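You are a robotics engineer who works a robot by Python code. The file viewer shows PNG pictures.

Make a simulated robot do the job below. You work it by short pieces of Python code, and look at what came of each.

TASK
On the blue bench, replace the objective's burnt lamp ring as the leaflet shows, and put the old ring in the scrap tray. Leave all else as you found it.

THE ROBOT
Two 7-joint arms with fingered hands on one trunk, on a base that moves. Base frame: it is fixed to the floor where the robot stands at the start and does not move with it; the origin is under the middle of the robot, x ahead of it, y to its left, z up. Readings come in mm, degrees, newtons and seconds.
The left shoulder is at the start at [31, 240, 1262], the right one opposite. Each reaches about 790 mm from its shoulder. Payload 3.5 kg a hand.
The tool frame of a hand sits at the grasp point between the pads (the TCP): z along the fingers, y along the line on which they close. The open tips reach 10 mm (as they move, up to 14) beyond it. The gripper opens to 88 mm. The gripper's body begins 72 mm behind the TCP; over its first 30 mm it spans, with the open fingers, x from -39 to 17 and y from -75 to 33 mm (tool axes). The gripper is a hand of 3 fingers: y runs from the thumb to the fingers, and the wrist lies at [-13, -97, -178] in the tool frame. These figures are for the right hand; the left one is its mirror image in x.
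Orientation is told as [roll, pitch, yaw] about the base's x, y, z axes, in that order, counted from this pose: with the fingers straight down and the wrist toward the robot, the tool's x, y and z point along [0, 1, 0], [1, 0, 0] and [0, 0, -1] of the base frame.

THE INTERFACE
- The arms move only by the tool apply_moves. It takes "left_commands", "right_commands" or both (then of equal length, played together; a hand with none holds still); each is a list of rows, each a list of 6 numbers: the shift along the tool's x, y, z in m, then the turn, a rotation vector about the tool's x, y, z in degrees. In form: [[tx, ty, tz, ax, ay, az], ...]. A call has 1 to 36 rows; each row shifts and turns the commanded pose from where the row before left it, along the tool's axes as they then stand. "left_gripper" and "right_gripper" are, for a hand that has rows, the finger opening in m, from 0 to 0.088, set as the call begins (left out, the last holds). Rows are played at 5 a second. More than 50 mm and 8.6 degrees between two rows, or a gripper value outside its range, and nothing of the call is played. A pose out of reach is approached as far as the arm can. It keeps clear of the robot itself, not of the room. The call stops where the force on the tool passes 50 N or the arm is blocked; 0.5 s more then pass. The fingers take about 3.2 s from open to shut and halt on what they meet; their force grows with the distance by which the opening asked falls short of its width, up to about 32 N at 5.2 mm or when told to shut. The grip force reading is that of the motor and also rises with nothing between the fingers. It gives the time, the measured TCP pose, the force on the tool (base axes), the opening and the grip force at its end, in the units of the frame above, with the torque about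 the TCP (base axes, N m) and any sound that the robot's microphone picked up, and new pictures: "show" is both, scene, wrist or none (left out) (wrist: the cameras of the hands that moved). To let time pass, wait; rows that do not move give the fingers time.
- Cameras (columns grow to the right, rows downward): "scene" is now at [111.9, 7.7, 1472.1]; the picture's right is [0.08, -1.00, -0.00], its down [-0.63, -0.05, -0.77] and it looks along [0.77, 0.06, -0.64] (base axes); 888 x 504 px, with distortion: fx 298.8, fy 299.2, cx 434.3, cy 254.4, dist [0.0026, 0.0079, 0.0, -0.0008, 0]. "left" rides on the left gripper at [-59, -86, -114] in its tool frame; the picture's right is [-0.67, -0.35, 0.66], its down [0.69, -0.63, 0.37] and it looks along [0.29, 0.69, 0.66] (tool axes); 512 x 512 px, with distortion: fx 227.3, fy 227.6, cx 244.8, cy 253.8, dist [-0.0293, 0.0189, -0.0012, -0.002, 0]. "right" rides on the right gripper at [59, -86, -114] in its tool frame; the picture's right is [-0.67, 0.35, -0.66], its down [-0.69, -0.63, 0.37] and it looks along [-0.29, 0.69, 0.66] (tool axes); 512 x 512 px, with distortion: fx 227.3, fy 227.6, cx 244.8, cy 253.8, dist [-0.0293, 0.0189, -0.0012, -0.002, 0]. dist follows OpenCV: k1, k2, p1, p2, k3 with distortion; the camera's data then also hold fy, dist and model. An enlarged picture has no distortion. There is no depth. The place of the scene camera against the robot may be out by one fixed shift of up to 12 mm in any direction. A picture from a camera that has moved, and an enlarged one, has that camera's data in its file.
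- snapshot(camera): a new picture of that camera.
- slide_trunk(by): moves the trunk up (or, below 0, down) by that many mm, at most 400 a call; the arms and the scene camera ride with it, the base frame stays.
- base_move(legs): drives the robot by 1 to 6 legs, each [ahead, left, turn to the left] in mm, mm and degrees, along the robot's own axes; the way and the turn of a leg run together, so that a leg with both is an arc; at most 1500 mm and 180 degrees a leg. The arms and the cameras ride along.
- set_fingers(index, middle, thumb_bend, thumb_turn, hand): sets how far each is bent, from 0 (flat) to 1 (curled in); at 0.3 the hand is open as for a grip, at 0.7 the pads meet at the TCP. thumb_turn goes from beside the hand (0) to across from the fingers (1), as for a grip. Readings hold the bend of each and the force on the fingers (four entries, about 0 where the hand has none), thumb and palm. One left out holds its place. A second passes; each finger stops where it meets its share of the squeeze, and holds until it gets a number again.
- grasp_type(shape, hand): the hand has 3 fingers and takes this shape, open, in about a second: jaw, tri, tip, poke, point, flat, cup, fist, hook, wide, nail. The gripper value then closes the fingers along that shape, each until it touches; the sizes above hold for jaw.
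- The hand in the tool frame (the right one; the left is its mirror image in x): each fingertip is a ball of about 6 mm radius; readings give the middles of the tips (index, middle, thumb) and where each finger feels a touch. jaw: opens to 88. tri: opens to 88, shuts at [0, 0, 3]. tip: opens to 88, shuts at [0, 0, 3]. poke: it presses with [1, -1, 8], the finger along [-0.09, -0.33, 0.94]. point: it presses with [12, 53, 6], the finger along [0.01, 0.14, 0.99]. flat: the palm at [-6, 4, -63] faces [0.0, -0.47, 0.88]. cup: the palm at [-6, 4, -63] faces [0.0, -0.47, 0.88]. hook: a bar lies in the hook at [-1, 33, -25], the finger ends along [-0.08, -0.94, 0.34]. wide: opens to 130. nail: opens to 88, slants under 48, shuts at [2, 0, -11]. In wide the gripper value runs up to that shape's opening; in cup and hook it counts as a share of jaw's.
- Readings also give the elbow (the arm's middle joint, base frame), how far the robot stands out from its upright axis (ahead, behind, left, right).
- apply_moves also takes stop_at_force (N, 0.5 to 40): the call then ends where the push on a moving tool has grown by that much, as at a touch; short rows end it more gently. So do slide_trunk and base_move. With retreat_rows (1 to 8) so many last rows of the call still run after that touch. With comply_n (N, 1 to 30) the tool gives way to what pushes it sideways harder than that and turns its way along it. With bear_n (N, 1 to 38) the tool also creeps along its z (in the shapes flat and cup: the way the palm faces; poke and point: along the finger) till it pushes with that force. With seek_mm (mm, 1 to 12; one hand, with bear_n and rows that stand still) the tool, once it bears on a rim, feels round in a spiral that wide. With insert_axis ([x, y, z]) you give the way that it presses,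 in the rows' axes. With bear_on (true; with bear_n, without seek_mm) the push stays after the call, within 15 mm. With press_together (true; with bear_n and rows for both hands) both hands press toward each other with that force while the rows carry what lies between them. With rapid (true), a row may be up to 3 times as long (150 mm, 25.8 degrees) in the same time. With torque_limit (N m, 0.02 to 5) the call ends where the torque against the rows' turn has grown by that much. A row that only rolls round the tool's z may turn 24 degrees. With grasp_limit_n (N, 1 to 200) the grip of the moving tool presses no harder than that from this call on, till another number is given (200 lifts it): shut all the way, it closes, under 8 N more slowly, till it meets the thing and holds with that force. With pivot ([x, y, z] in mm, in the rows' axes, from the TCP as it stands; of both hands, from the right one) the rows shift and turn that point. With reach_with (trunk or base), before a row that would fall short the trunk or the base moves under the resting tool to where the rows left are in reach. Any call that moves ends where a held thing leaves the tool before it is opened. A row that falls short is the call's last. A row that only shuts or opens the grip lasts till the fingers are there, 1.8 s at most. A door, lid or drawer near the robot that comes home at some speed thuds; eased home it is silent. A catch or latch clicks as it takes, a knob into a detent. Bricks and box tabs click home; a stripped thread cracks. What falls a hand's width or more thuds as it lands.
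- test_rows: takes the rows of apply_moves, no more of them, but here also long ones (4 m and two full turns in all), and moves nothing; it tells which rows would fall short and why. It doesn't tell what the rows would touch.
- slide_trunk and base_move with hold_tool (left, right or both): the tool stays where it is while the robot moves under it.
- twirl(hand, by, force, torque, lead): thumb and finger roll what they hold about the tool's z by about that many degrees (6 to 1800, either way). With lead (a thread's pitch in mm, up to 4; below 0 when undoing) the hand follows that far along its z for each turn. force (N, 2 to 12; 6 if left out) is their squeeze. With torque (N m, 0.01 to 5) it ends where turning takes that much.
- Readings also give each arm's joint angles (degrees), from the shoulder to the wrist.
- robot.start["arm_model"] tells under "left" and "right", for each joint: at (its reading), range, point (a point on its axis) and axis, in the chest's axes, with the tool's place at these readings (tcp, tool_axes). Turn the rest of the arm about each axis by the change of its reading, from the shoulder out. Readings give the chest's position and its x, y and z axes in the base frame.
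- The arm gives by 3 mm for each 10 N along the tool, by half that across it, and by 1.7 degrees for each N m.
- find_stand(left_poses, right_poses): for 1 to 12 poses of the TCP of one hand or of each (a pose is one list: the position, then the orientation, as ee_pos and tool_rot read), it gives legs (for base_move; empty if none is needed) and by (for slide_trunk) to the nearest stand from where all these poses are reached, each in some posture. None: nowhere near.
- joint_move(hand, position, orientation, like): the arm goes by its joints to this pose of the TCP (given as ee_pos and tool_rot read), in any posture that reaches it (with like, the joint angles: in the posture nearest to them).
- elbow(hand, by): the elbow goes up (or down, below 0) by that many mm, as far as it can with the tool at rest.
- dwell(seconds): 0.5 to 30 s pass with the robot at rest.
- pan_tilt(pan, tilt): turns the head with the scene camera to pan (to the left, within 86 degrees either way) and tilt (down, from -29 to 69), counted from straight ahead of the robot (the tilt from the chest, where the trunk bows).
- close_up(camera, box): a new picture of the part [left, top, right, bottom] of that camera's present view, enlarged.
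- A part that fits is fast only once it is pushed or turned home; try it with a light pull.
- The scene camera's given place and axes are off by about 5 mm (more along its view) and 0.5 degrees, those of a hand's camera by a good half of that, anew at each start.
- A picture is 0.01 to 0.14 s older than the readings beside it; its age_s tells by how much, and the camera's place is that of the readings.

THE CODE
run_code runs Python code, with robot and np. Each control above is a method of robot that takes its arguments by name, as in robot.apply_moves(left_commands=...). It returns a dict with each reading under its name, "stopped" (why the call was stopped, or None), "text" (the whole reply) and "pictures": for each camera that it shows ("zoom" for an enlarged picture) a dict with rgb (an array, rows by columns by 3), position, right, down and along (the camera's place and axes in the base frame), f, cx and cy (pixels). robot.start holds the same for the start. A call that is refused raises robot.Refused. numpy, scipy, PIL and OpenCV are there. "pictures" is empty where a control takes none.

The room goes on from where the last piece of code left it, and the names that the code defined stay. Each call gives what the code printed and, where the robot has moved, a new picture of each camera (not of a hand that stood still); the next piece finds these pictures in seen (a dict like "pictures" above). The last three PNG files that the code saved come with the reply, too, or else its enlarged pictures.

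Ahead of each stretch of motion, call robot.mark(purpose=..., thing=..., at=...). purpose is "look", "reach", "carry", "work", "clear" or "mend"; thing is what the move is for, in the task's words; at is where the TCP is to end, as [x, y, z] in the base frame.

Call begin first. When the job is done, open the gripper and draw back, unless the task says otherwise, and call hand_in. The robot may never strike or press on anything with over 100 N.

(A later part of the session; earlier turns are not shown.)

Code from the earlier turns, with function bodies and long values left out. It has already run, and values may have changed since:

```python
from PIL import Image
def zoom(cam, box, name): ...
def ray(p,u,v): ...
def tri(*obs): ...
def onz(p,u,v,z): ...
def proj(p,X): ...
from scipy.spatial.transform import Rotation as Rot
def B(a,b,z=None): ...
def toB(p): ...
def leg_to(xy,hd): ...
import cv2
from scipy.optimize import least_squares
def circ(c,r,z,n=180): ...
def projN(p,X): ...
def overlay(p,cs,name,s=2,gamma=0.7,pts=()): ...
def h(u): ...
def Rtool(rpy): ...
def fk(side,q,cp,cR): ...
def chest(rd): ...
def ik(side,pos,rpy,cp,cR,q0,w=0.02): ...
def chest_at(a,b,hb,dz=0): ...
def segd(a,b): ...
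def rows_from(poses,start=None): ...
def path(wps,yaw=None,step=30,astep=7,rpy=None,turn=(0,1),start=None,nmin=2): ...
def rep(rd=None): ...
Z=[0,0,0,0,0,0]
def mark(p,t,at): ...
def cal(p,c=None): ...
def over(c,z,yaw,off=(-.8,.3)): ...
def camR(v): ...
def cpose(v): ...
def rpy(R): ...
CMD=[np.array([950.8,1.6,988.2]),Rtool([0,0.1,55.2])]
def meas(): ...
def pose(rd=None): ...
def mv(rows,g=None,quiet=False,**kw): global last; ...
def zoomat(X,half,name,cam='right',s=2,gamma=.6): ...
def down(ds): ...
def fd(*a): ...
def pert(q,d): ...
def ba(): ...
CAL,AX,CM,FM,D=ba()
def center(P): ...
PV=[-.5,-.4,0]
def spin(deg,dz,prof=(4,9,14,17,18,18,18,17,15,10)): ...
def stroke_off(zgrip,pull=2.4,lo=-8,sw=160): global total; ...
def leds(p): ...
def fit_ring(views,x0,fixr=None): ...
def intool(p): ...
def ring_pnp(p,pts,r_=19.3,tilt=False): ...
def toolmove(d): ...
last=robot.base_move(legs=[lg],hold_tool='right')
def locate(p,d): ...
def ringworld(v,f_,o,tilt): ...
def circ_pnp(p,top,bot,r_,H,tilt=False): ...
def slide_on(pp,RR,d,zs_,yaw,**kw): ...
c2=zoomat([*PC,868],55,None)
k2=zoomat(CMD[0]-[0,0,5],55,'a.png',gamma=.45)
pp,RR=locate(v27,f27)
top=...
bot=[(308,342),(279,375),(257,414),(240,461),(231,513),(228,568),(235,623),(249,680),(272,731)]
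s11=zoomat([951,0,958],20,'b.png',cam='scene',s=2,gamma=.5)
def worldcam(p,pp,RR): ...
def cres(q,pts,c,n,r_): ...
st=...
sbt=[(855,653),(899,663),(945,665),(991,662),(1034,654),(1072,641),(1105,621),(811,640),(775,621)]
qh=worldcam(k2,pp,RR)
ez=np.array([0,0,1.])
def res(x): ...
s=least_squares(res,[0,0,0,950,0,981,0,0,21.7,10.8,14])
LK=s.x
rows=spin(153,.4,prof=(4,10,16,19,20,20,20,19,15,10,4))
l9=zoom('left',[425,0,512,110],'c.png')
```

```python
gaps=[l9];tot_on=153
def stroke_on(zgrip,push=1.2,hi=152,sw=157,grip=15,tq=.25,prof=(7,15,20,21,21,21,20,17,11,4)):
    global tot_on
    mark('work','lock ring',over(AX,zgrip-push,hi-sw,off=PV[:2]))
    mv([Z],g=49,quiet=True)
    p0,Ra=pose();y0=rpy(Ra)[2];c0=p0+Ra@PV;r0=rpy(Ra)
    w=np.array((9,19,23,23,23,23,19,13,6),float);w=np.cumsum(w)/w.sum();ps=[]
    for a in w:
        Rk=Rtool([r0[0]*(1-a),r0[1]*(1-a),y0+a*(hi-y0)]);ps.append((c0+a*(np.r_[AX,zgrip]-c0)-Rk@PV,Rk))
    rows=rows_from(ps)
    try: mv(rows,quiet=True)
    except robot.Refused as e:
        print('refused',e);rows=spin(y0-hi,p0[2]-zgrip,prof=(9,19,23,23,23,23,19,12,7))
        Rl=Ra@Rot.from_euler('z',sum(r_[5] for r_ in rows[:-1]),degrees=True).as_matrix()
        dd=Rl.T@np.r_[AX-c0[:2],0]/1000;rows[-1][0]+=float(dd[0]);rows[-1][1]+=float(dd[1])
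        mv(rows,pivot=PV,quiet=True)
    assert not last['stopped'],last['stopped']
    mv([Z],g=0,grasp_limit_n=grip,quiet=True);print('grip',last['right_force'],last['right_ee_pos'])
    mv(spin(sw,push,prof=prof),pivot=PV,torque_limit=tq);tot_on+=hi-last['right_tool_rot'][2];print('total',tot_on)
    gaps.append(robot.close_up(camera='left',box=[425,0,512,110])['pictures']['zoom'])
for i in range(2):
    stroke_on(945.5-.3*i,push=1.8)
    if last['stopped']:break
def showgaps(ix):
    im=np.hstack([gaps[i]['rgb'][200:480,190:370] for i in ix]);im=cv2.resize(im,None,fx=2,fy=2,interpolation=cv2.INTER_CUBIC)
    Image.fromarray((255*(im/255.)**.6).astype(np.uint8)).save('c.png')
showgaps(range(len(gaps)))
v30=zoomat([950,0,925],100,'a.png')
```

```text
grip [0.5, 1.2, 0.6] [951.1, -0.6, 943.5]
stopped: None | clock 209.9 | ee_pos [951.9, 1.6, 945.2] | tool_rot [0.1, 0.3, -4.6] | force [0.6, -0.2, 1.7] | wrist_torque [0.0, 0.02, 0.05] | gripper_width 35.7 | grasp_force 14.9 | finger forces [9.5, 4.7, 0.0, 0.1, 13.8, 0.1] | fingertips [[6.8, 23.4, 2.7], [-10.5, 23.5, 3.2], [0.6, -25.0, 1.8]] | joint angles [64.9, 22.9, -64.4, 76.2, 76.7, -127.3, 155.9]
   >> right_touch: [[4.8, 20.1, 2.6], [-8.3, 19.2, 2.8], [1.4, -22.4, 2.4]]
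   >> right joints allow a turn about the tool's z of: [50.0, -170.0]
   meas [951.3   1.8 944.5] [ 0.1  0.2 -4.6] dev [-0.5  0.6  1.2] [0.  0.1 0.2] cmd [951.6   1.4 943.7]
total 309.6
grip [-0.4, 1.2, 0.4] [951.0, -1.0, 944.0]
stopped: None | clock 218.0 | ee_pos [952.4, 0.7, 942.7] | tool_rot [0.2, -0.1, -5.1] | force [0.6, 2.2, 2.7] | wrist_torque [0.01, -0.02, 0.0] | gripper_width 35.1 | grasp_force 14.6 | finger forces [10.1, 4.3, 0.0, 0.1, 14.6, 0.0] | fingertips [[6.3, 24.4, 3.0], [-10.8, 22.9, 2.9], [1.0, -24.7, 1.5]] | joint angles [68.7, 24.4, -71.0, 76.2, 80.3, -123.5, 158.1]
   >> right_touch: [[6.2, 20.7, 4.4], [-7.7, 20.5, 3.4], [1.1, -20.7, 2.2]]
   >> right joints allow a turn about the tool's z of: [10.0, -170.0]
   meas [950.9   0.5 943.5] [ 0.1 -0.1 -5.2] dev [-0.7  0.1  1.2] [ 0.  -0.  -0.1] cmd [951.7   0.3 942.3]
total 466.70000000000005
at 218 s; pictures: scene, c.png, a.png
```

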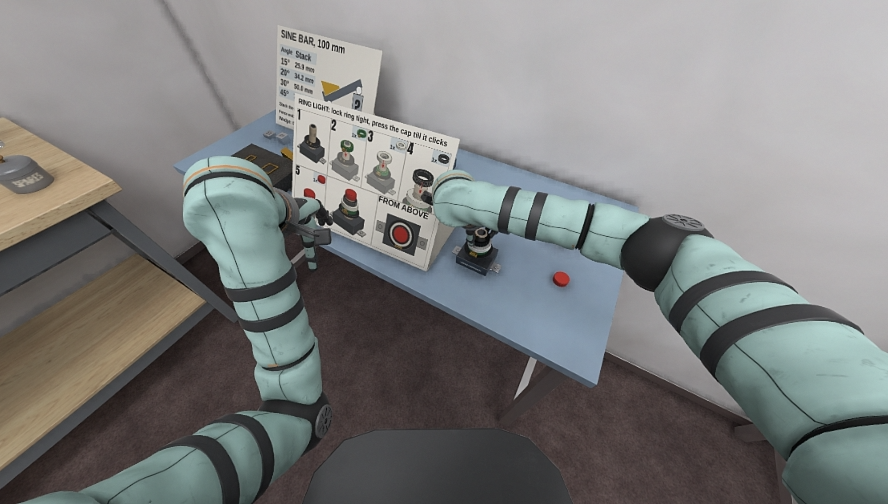

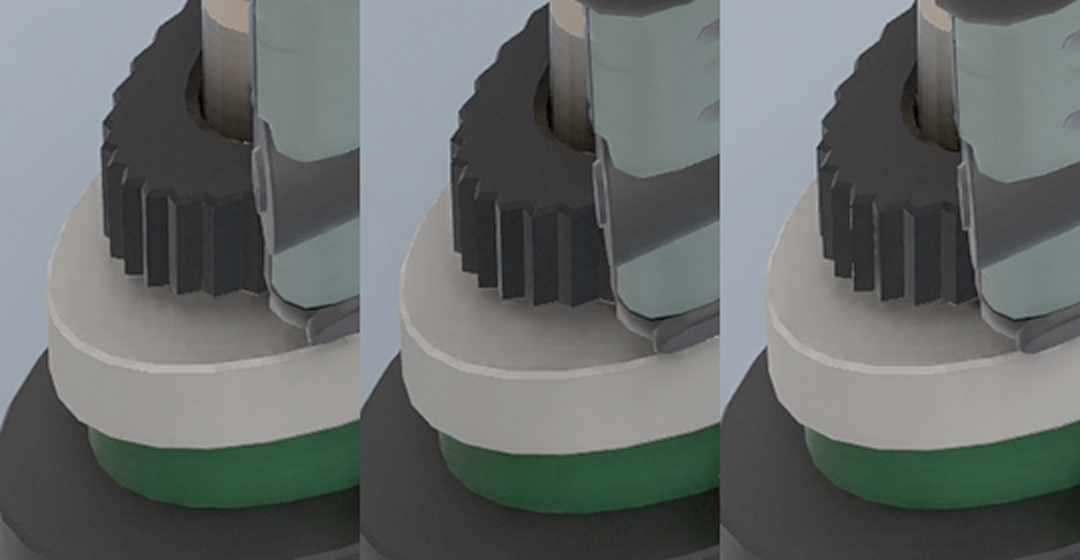

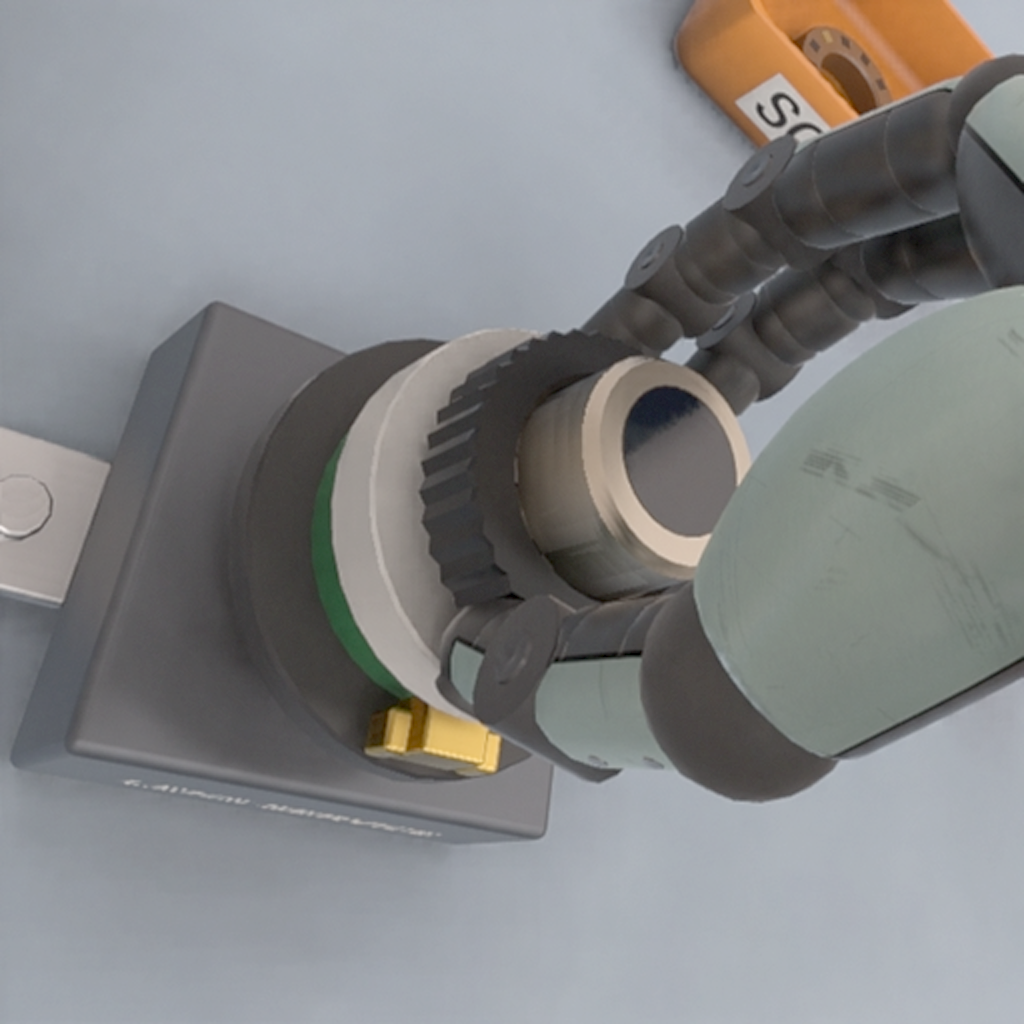

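```python
for i in range(5):
    stroke_on(945-.3*i,push=.8,sw=155)
    if last['stopped']:break
showgaps([0,2,4,len(gaps)-1])
v30=zoomat([950,0,925],100,'a.png')
```

```text
grip [0.3, 0.2, 1.1] [950.7, -0.8, 944.9]
stopped: None | clock 225.2 | ee_pos [950.3, 1.9, 944.8] | tool_rot [0.2, 0.2, -2.9] | force [2.0, 0.2, 0.0] | wrist_torque [0.01, -0.03, 0.05] | gripper_width 35.8 | grasp_force 15.1 | finger forces [9.8, 4.9, 0.0, 0.1, 11.8, 0.0] | fingertips [[6.1, 24.0, 3.7], [-10.2, 25.4, 3.4], [-0.8, -24.8, 2.2]] | joint angles [72.5, 26.2, -76.8, 77.5, 82.4, -117.9, 156.8]
   >> right_touch: [[5.3, 21.1, 3.0], [-7.9, 20.8, 2.8], [0.1, -20.8, 2.5]]
   >> right joints allow a turn about the tool's z of: [10.0, -170.0]
   meas [952.    1.4 944.8] [ 0.2  0.1 -2.9] dev [1.3 0.3 0.1] [0.2 0.  0.1] cmd [951.1   1.2 944.7]
total 621.6
grip [-0.4, -0.6, 0.0] [950.1, -1.3, 944.3]
stopped: None | clock 232.8 | ee_pos [951.8, 2.6, 943.8] | tool_rot [0.1, -0.3, -3.2] | force [2.1, 1.8, -0.1] | wrist_torque [-0.01, 0.0, 0.0] | gripper_width 34.2 | grasp_force 15.2 | finger forces [9.2, 5.7, 0.0, 0.1, 13.1, 0.0] | fingertips [[6.2, 22.5, 3.2], [-8.8, 23.5, 4.2], [-0.5, -25.6, 2.9]] | joint angles [73.1, 26.2, -78.0, 77.3, 82.7, -117.6, 157.4]
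   >> right_touch: [[5.2, 19.6, 3.0], [-9.2, 19.8, 4.0], [-0.7, -21.6, 2.9]]
   >> right joints allow a turn about the tool's z of: [10.0, -170.0]
   meas [951.    1.3 943.9] [ 0.1 -0.4 -3.1] dev [-0.   0.4  0. ] [-0.  -0.6 -0.2] cmd [951.    0.9 943.9]
total 776.8
grip [-0.2, -0.5, 0.1] [951.3, -1.8, 944.6]
stopped: None | clock 239.8 | ee_pos [951.4, 1.6, 944.6] | tool_rot [-0.2, -0.1, -3.3] | force [1.4, 2.7, 0.1] | wrist_torque [0.02, 0.05, 0.02] | gripper_width 34.6 | grasp_force 15.1 | finger forces [9.5, 6.1, 0.1, 0.1, 14.0, 0.1] | fingertips [[4.5, 23.6, 3.1], [-10.3, 22.8, 3.7], [1.4, -24.5, 2.2]] | joint angles [73.3, 25.9, -78.1, 76.8, 83.3, -117.8, 157.4]
   >> right_touch: [[4.2, 19.1, 2.8], [-8.7, 20.4, 4.5], [0.1, -22.3, 1.9]]
   >> right joints allow a turn about the tool's z of: [10.0, -90.0]
   meas [951.7   1.6 943.7] [-0.2 -0.2 -3.3] dev [-0.3  0.5 -0.5] [-0.2 -0.2 -0.1] cmd [952.    1.1 944.2]
total 932.0999999999999
grip [0.1, -0.2, -0.4] [950.5, -0.9, 945.6]
stopped: None | clock 247.4 | ee_pos [952.4, 1.1, 943.1] | tool_rot [0.3, 0.2, -3.1] | force [3.5, 4.2, 1.3] | wrist_torque [-0.05, 0.02, 0.03] | gripper_width 35.2 | grasp_force 15.2 | finger forces [11.2, 5.6, 0.0, 0.1, 12.9, 0.0] | fingertips [[4.8, 23.4, 2.9], [-9.9, 23.1, 2.8], [1.9, -25.1, 1.8]] | joint angles [74.3, 26.6, -79.9, 77.5, 83.7, -115.8, 157.4]
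   >> right_touch: [[4.0, 20.9, 3.1], [-8.9, 19.7, 3.1], [0.2, -21.3, 1.4]]
   >> right joints allow a turn about the tool's z of: [50.0, -90.0]
   meas [952.7   0.2 942.5] [ 0.1  0.  -3.1] dev [ 2.2 -0.3  0.1] [ 0. -0. -0.] cmd [950.6   0.5 942.5]
total 1087.1999999999998
grip [1.2, -0.3, 0.1] [951.2, 0.2, 942.2]
stopped: None | clock 255.8 | ee_pos [951.6, 0.7, 941.8] | tool_rot [0.0, -0.2, -2.6] | force [2.3, 0.7, 0.9] | wrist_torque [-0.02, -0.01, 0.06] | gripper_width 33.9 | grasp_force 15.4 | finger forces [10.7, 5.5, 0.0, 0.0, 13.5, 0.1] | fingertips [[4.8, 24.1, 2.4], [-10.2, 22.6, 4.4], [1.3, -24.8, 2.1]] | joint angles [74.8, 26.8, -80.9, 77.9, 83.8, -115.1, 157.3]
   >> right_touch: [[5.2, 21.0, 2.5], [-8.1, 19.3, 3.6], [2.4, -20.6, 1.4]]
   >> right joints allow a turn about the tool's z of: [20.0, -90.0]
   meas [951.4  -0.1 942.6] [ 0.2 -0.2 -2.5] dev [ 0.3 -0.3  0.5] [ 0.2 -0.3  0.2] cmd [951.1   0.2 942.1]
total 1241.7999999999997
at 256 s; pictures: scene, c.png, a.png
```

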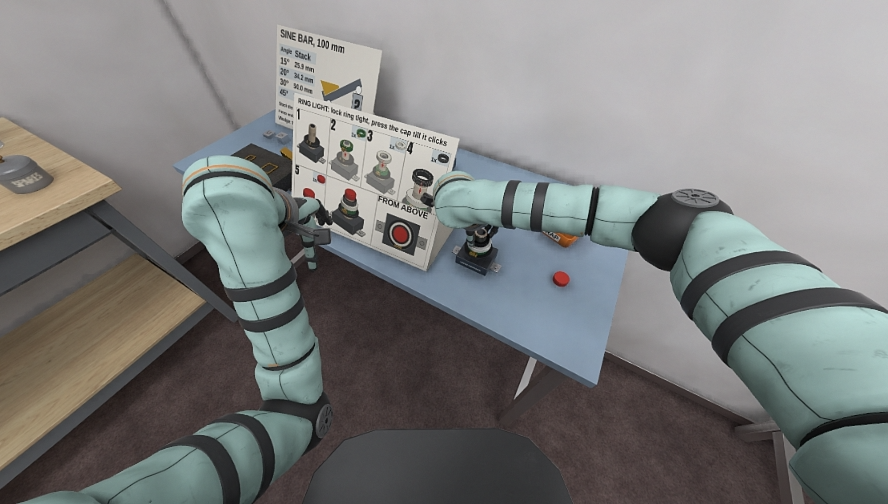

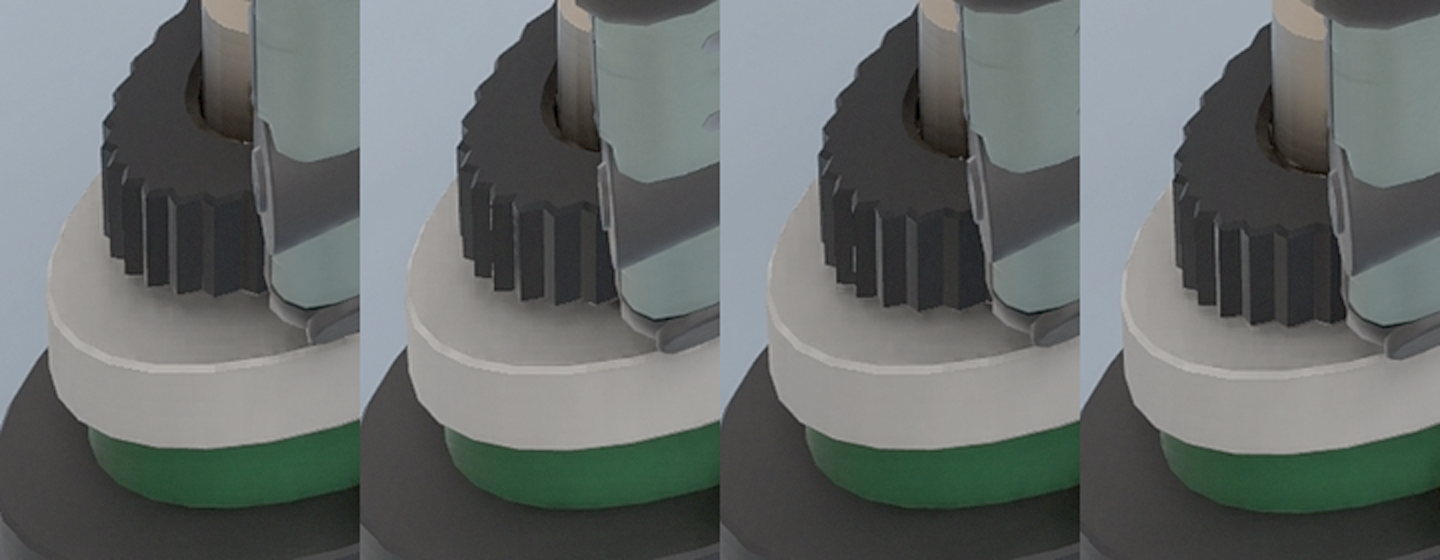

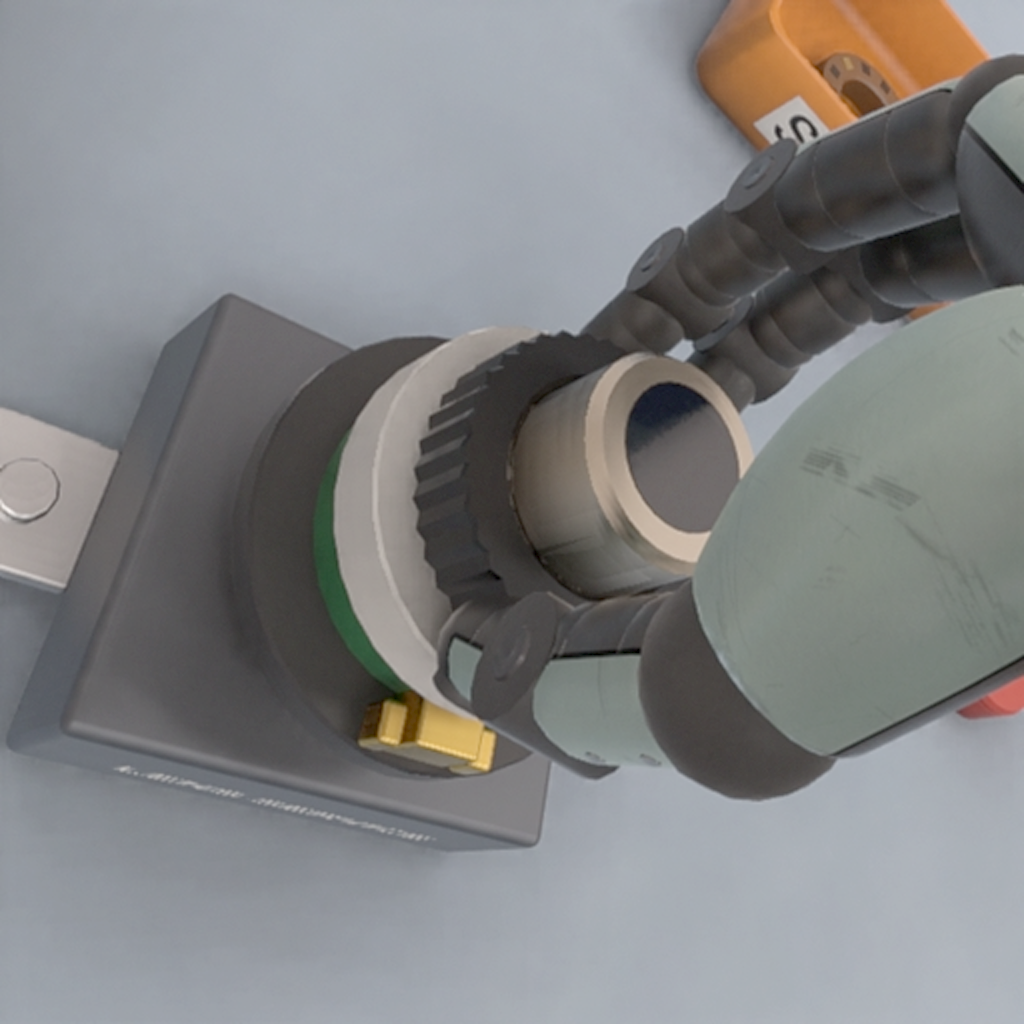

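```python
for i in range(2):
    stroke_on(943.3-.2*i,push=.4,sw=155,grip=18,tq=.15,prof=(6,11,14,14,14,14,14,13,13,12,12,11,7) if i==0 else (5,)+(8,)*18+(5,))
    if last['stopped']:break
showgaps([0,4,len(gaps)-2,len(gaps)-1])
v31=zoomat([950,0,925],100,'a.png')
```

```text
grip [0.5, 0.8, -0.6] [949.6, 0.2, 944.1]
stopped: None | clock 263.9 | ee_pos [951.6, 2.2, 944.1] | tool_rot [0.3, -0.3, -2.9] | force [3.5, -0.6, -0.2] | wrist_torque [-0.01, -0.02, 0.06] | gripper_width 32.9 | grasp_force 17.9 | finger forces [13.5, 6.1, 0.0, 0.1, 16.4, 0.0] | fingertips [[5.2, 23.3, 4.0], [-10.1, 23.6, 3.5], [-0.5, -25.5, 2.0]] | joint angles [76.1, 26.7, -82.6, 77.3, 84.6, -113.7, 157.6]
   >> right_touch: [[4.5, 20.3, 4.1], [-7.6, 19.4, 3.1], [0.8, -21.6, 2.3]]
   >> right joints allow a turn about the tool's z of: [20.0, -90.0]
   meas [952.7   0.4 944.3] [ 0.3 -0.4 -2.9] dev [ 2.1 -0.9  1.3] [ 0.3 -0.5  0.2] cmd [950.6   1.3 943. ]
total 1396.6999999999998
grip [0.5, -0.9, -0.3] [950.3, 0.1, 942.9]
stopped: stopped in row 14 (right hand): the torque grew by the amount asked; the commanded pose is now the measured one | clock 272.5 | ee_pos [951.3, 0.6, 943.0] | tool_rot [0.3, -0.3, 50.0] | force [-0.1, -1.2, 0.6] | wrist_torque [-0.05, 0.03, 0.18] | gripper_width 32.7 | grasp_force 17.9 | finger forces [12.2, 5.3, 0.0, 0.0, 17.6, 0.0] | fingertips [[5.7, 22.9, 2.8], [-9.2, 23.0, 2.4], [-2.9, -25.9, 2.3]] | joint angles [71.5, 42.2, -82.3, 93.1, 59.6, -71.7, 98.8]
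   >> right_touch: [[6.2, 20.3, 2.6], [-6.7, 19.2, 3.3], [-0.8, -22.2, 2.1]]
   >> right joints allow a turn about the tool's z of: [70.0, -40.0]
   >> stopped in row 14 (right hand): the torque grew by the amount asked; the commanded pose is now the measured one
   meas [952.5   1.5 942.3] [ 0.3 -0.3 49.9] dev [ 1.5  1.1 -0.6] [ 0.5 -0.3 52.9] cmd [952.5   1.5 942.3]
total 1498.6999999999998
at 272 s; pictures: scene, right, c.png, a.png
```

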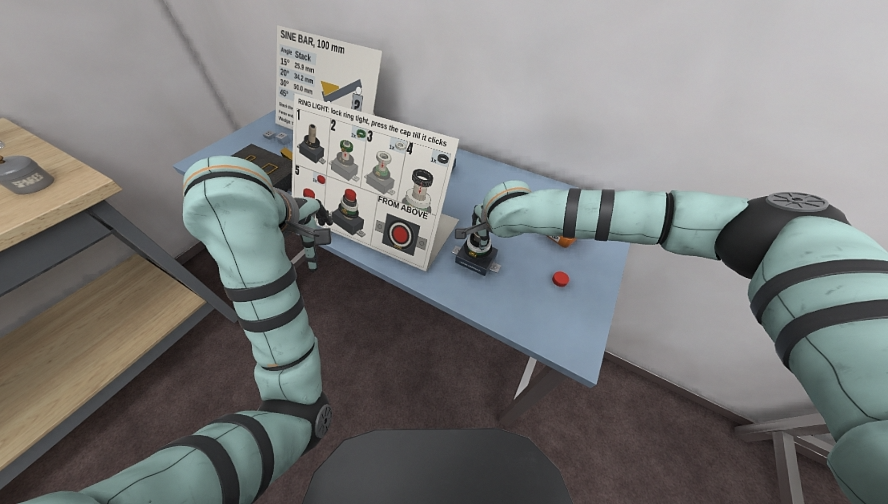

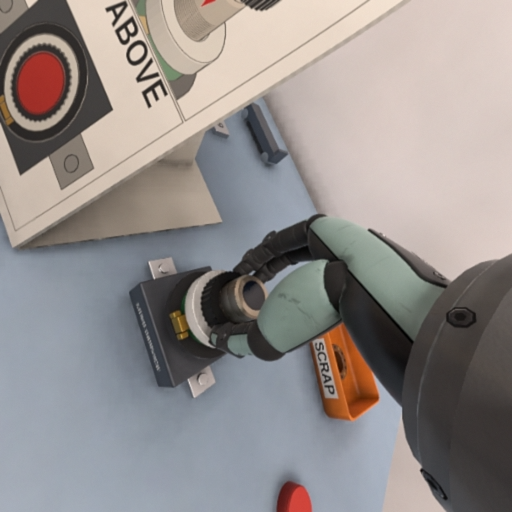

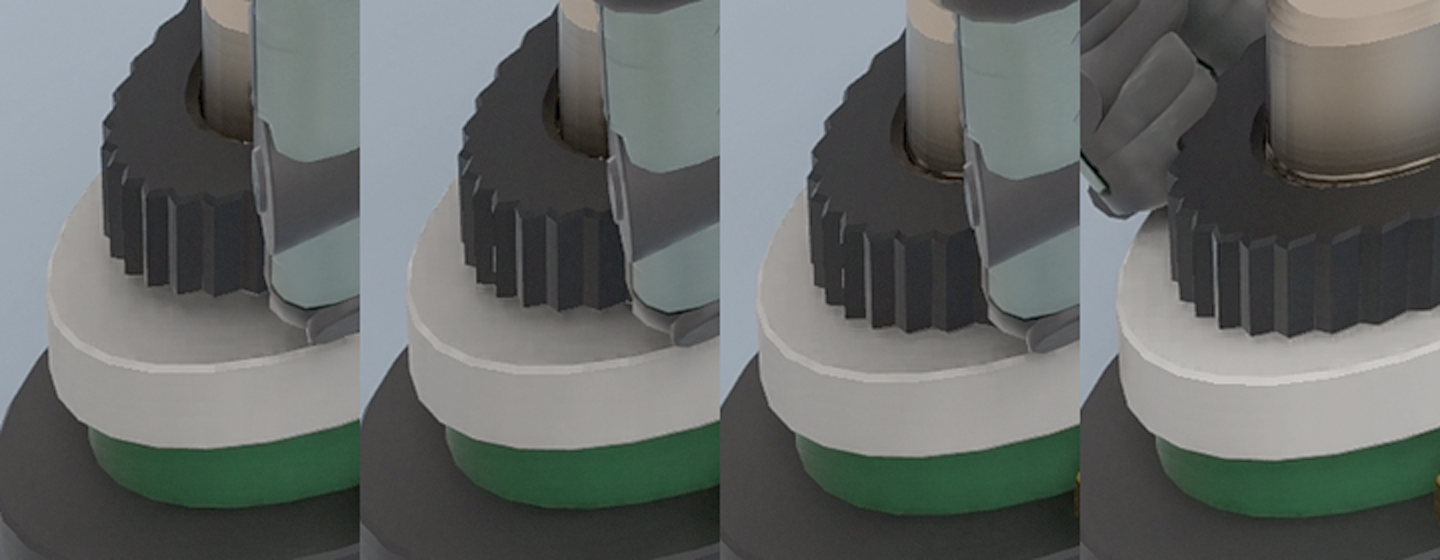

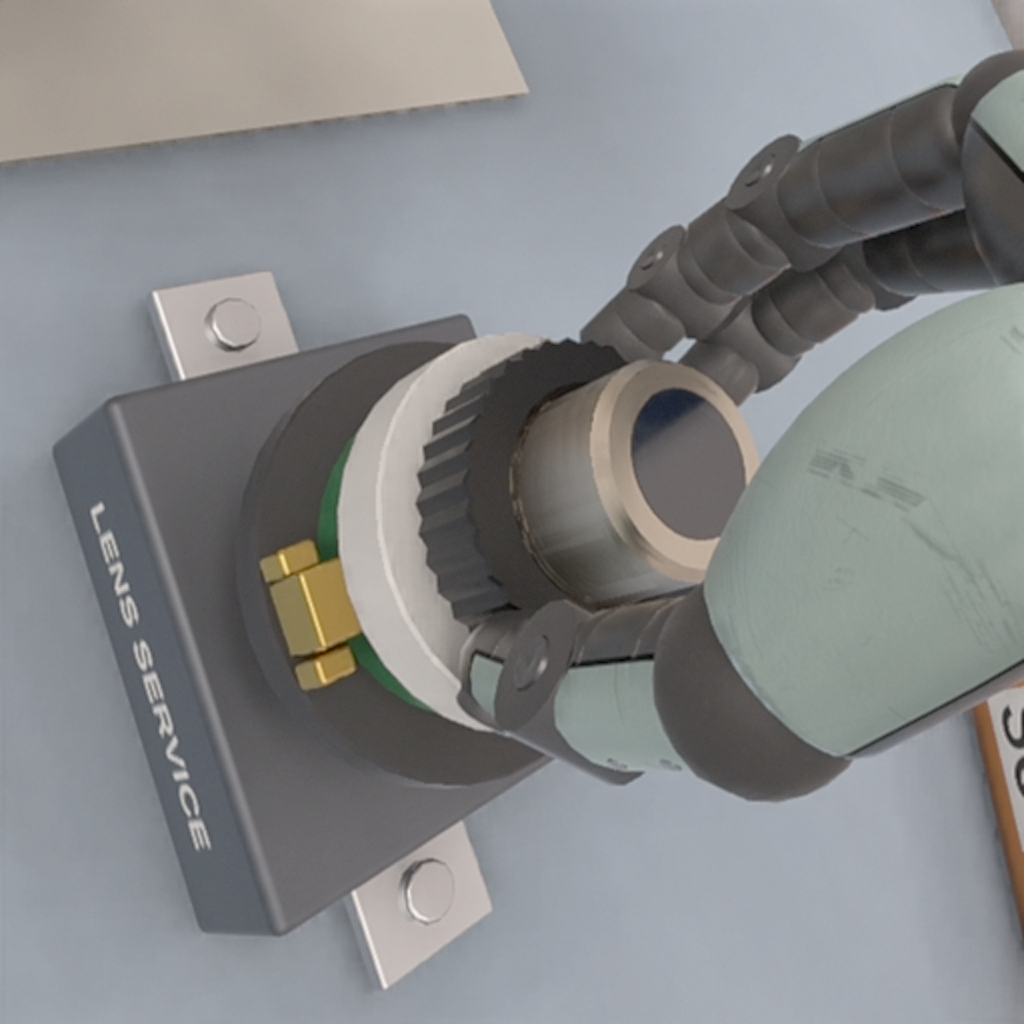

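```python
def teeth(): return robot.close_up(camera='left',box=[455,35,512,92])['pictures']['zoom']['rgb']
T=[teeth()]
mark('work','lock ring',CMD[0])
mv([[0,0,0,0,0,.5]]+[[0,0,0,0,0,1.5]]*8+[Z,Z],g=0,grasp_limit_n=28,pivot=PV,torque_limit=.2)
T.append(teeth())
def showT(): Image.fromarray((255*(np.vstack([t[60:400] for t in T])/255.)**.5).astype(np.uint8)).resize((1024,680*len(T))).save('c.png')
showT()
v32=zoomat([950,0,925],100,'a.png')
```

```text
stopped: None | clock 276.8 | ee_pos [951.2, 0.4, 943.0] | tool_rot [0.4, -0.1, 37.8] | force [-0.1, -0.8, -0.4] | wrist_torque [0.03, -0.01, 0.34] | gripper_width 30.3 | grasp_force 28.0 | finger forces [19.0, 8.5, 0.1, 0.0, 28.2, 0.0] | fingertips [[3.8, 22.0, 2.9], [-9.2, 23.0, 2.4], [-1.3, -24.0, 2.0]] | joint angles [71.6, 39.1, -81.5, 91.7, 62.6, -83.2, 113.4]
   >> right_mean force: [0.15, 0.08, 0.06]
   >> right_touch: [[4.6, 21.2, 3.4], [-8.1, 19.6, 2.5], [-1.6, -21.4, 2.9]]
   >> right joints allow a turn about the tool's z of: [90.0, -50.0]
   meas [951.7   0.6 942.5] [ 0.3  0.  37.7] dev [-0.9 -1.   0.3] [-0.3  0.2  0.3] cmd [952.3   1.2 942.4]
at 277 s; pictures: scene, right, c.png, a.png
```

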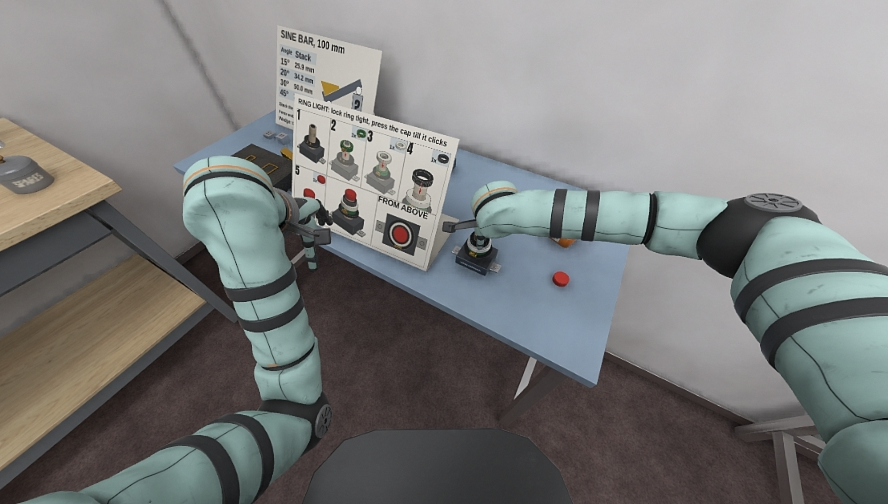

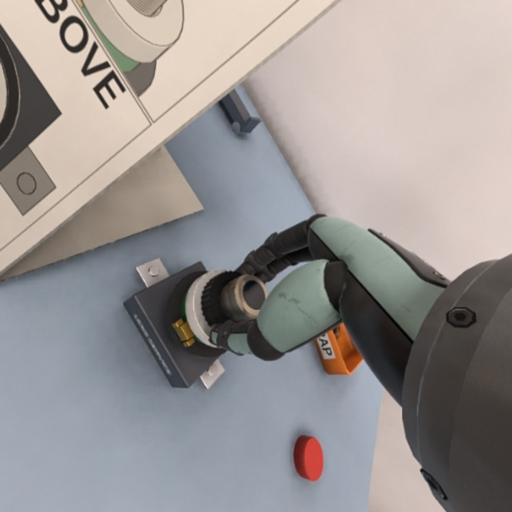

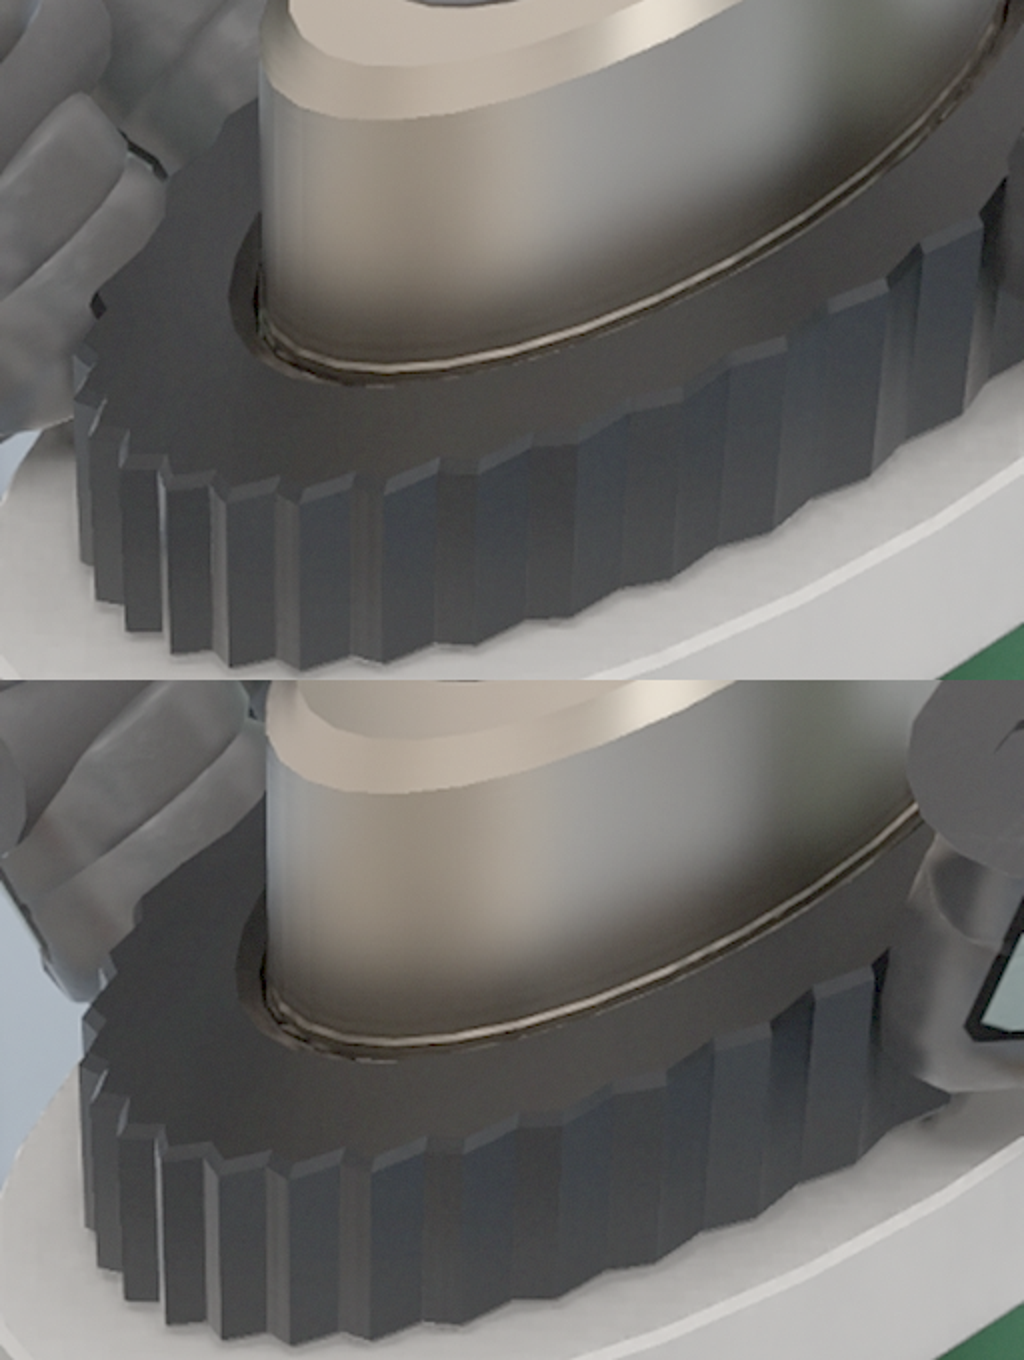

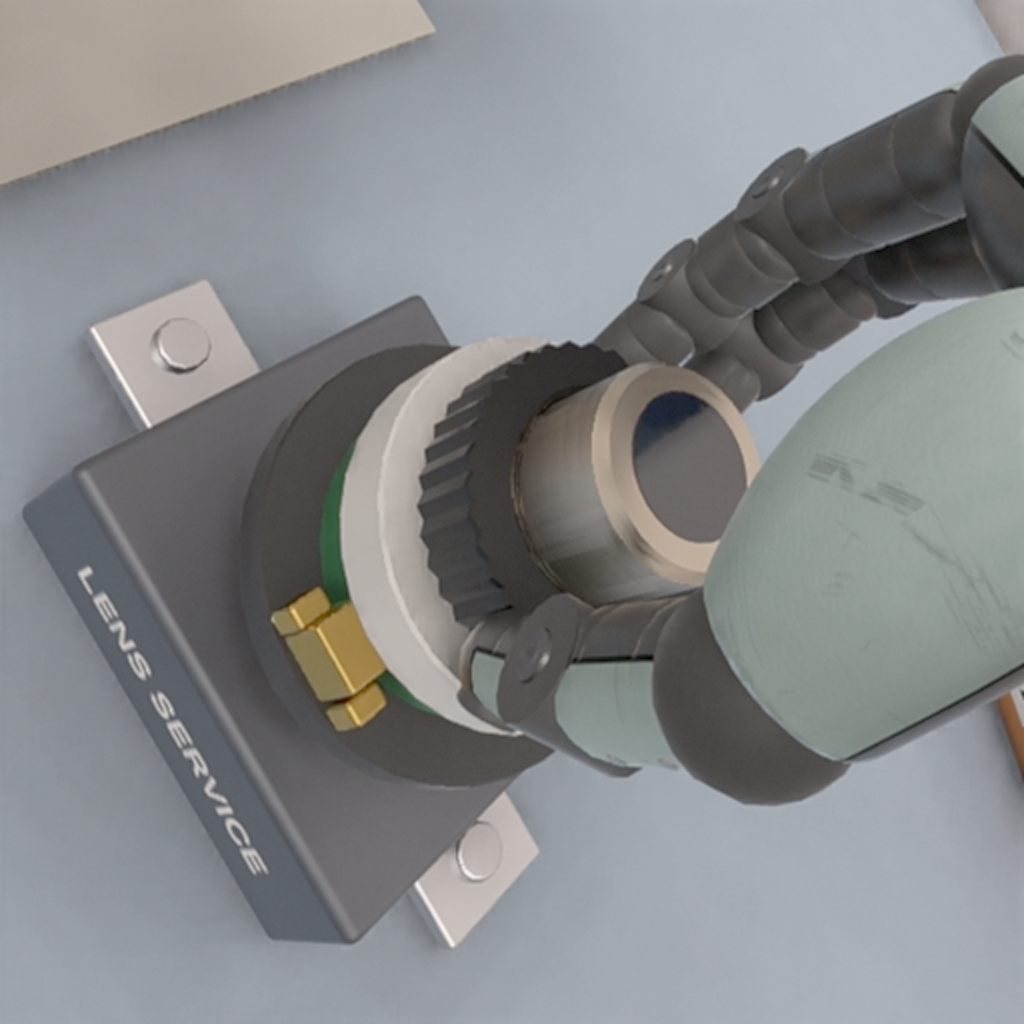

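```python
mv([[0,0,0,0,0,1]]+[[0,0,0,0,0,2]]*7+[[0,0,0,0,0,1]],pivot=PV,torque_limit=.22)
v33=zoomat([950,0,925],100,'a.png')
```

```text
stopped: None | clock 279.2 | ee_pos [951.4, 0.3, 942.9] | tool_rot [0.4, -0.1, 21.9] | force [0.4, -1.8, -0.6] | wrist_torque [0.02, -0.01, 0.43] | gripper_width 30.2 | grasp_force 28.5 | finger forces [19.2, 8.7, 0.0, 0.0, 28.5, 0.1] | fingertips [[3.8, 22.0, 2.9], [-9.2, 23.0, 2.4], [-1.8, -24.9, 2.5]] | joint angles [72.3, 34.4, -80.8, 87.9, 68.9, -97.2, 131.3]
   >> right_touch: [[3.4, 20.9, 2.8], [-7.2, 19.6, 3.2], [-2.2, -22.1, 2.0]]
   >> right joints allow a turn about the tool's z of: [40.0, -70.0]
   meas [950.    0.6 942.5] [ 0.4 -0.1 21.9] dev [-2.5 -0.6  0.1] [ 0.  -0.   0.3] cmd [951.6   1.  942.4]
at 279 s; pictures: scene, right, a.png
```

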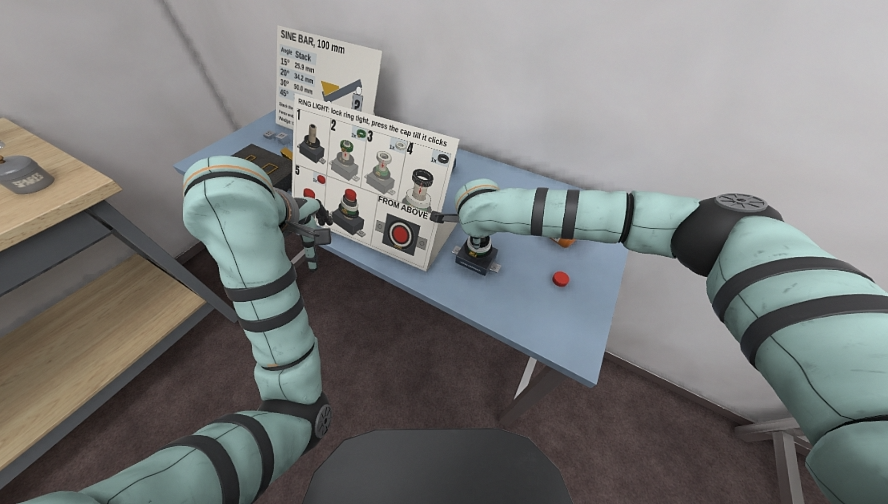

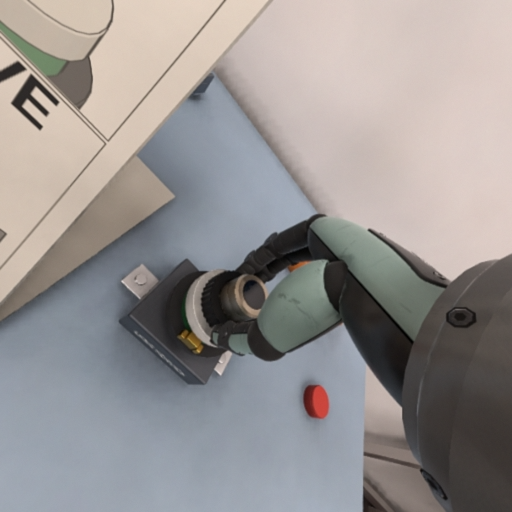

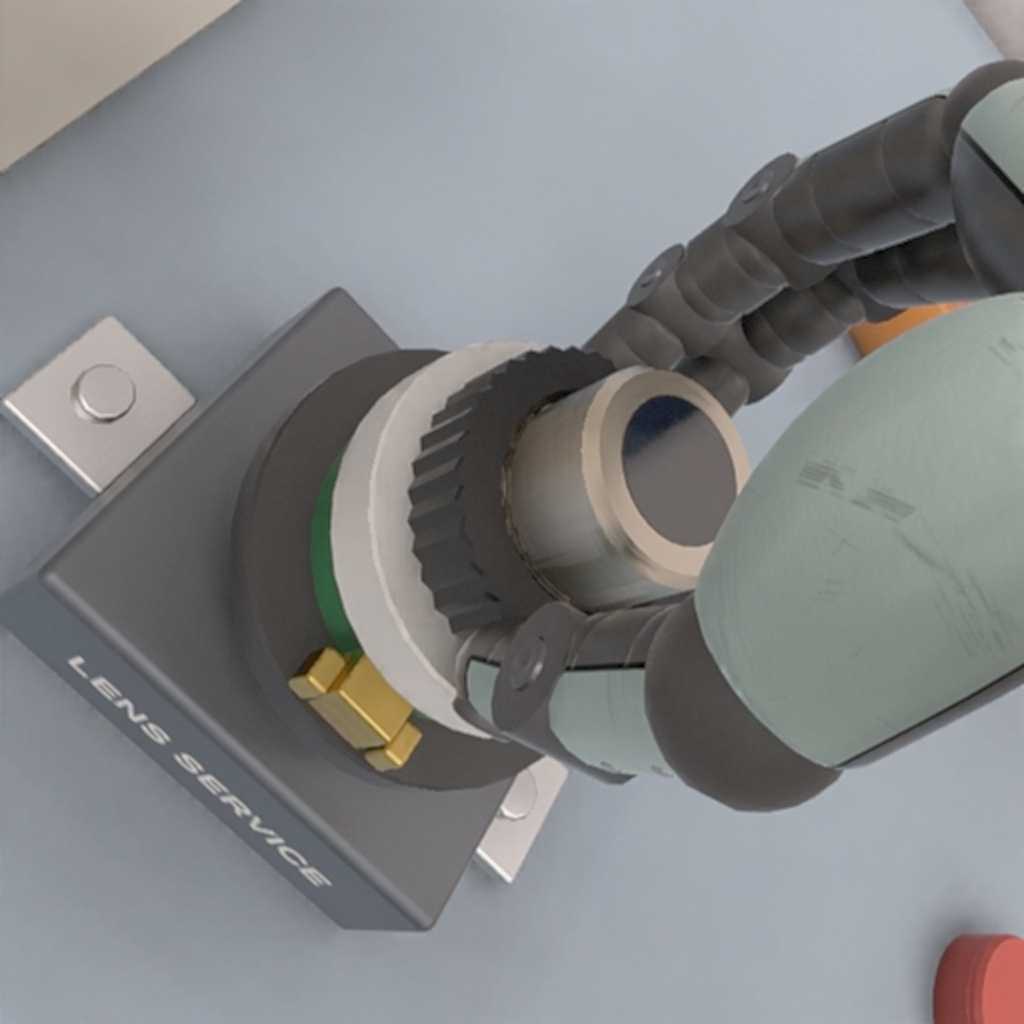

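```python
mv([[0,0,0,0,0,1]]+[[0,0,0,0,0,2]]*6+[[0,0,0,0,0,1]],pivot=PV,torque_limit=.14)
v34=zoomat([950,0,925],100,'a.png')
overlay(c2,[],'b.png',gamma=.6)
```

```text
stopped: None | clock 281.6 | ee_pos [951.7, 0.4, 941.8] | tool_rot [0.6, 0.0, 8.4] | force [2.4, -3.1, -0.5] | wrist_torque [0.03, -0.06, 0.57] | gripper_width 28.2 | grasp_force 28.3 | finger forces [21.2, 8.1, 0.1, 0.0, 30.0, 0.0] | fingertips [[3.8, 22.0, 2.9], [-10.9, 22.5, 3.7], [-1.8, -24.9, 2.5]] | joint angles [74.1, 30.5, -81.6, 83.1, 76.7, -106.6, 146.0]
   >> right_touch: [[4.2, 21.1, 3.0], [-10.7, 18.9, 3.3], [-0.9, -21.5, 2.5]]
   >> right joints allow a turn about the tool's z of: [30.0, -80.0]
   meas [951.2   0.6 942.2] [0.6 0.1 8.3] dev [-0.5 -0.3 -0.2] [0.2 0.  0.6] cmd [951.7   0.9 942.4]
at 282 s; pictures: scene, right, a.png, b.png
```

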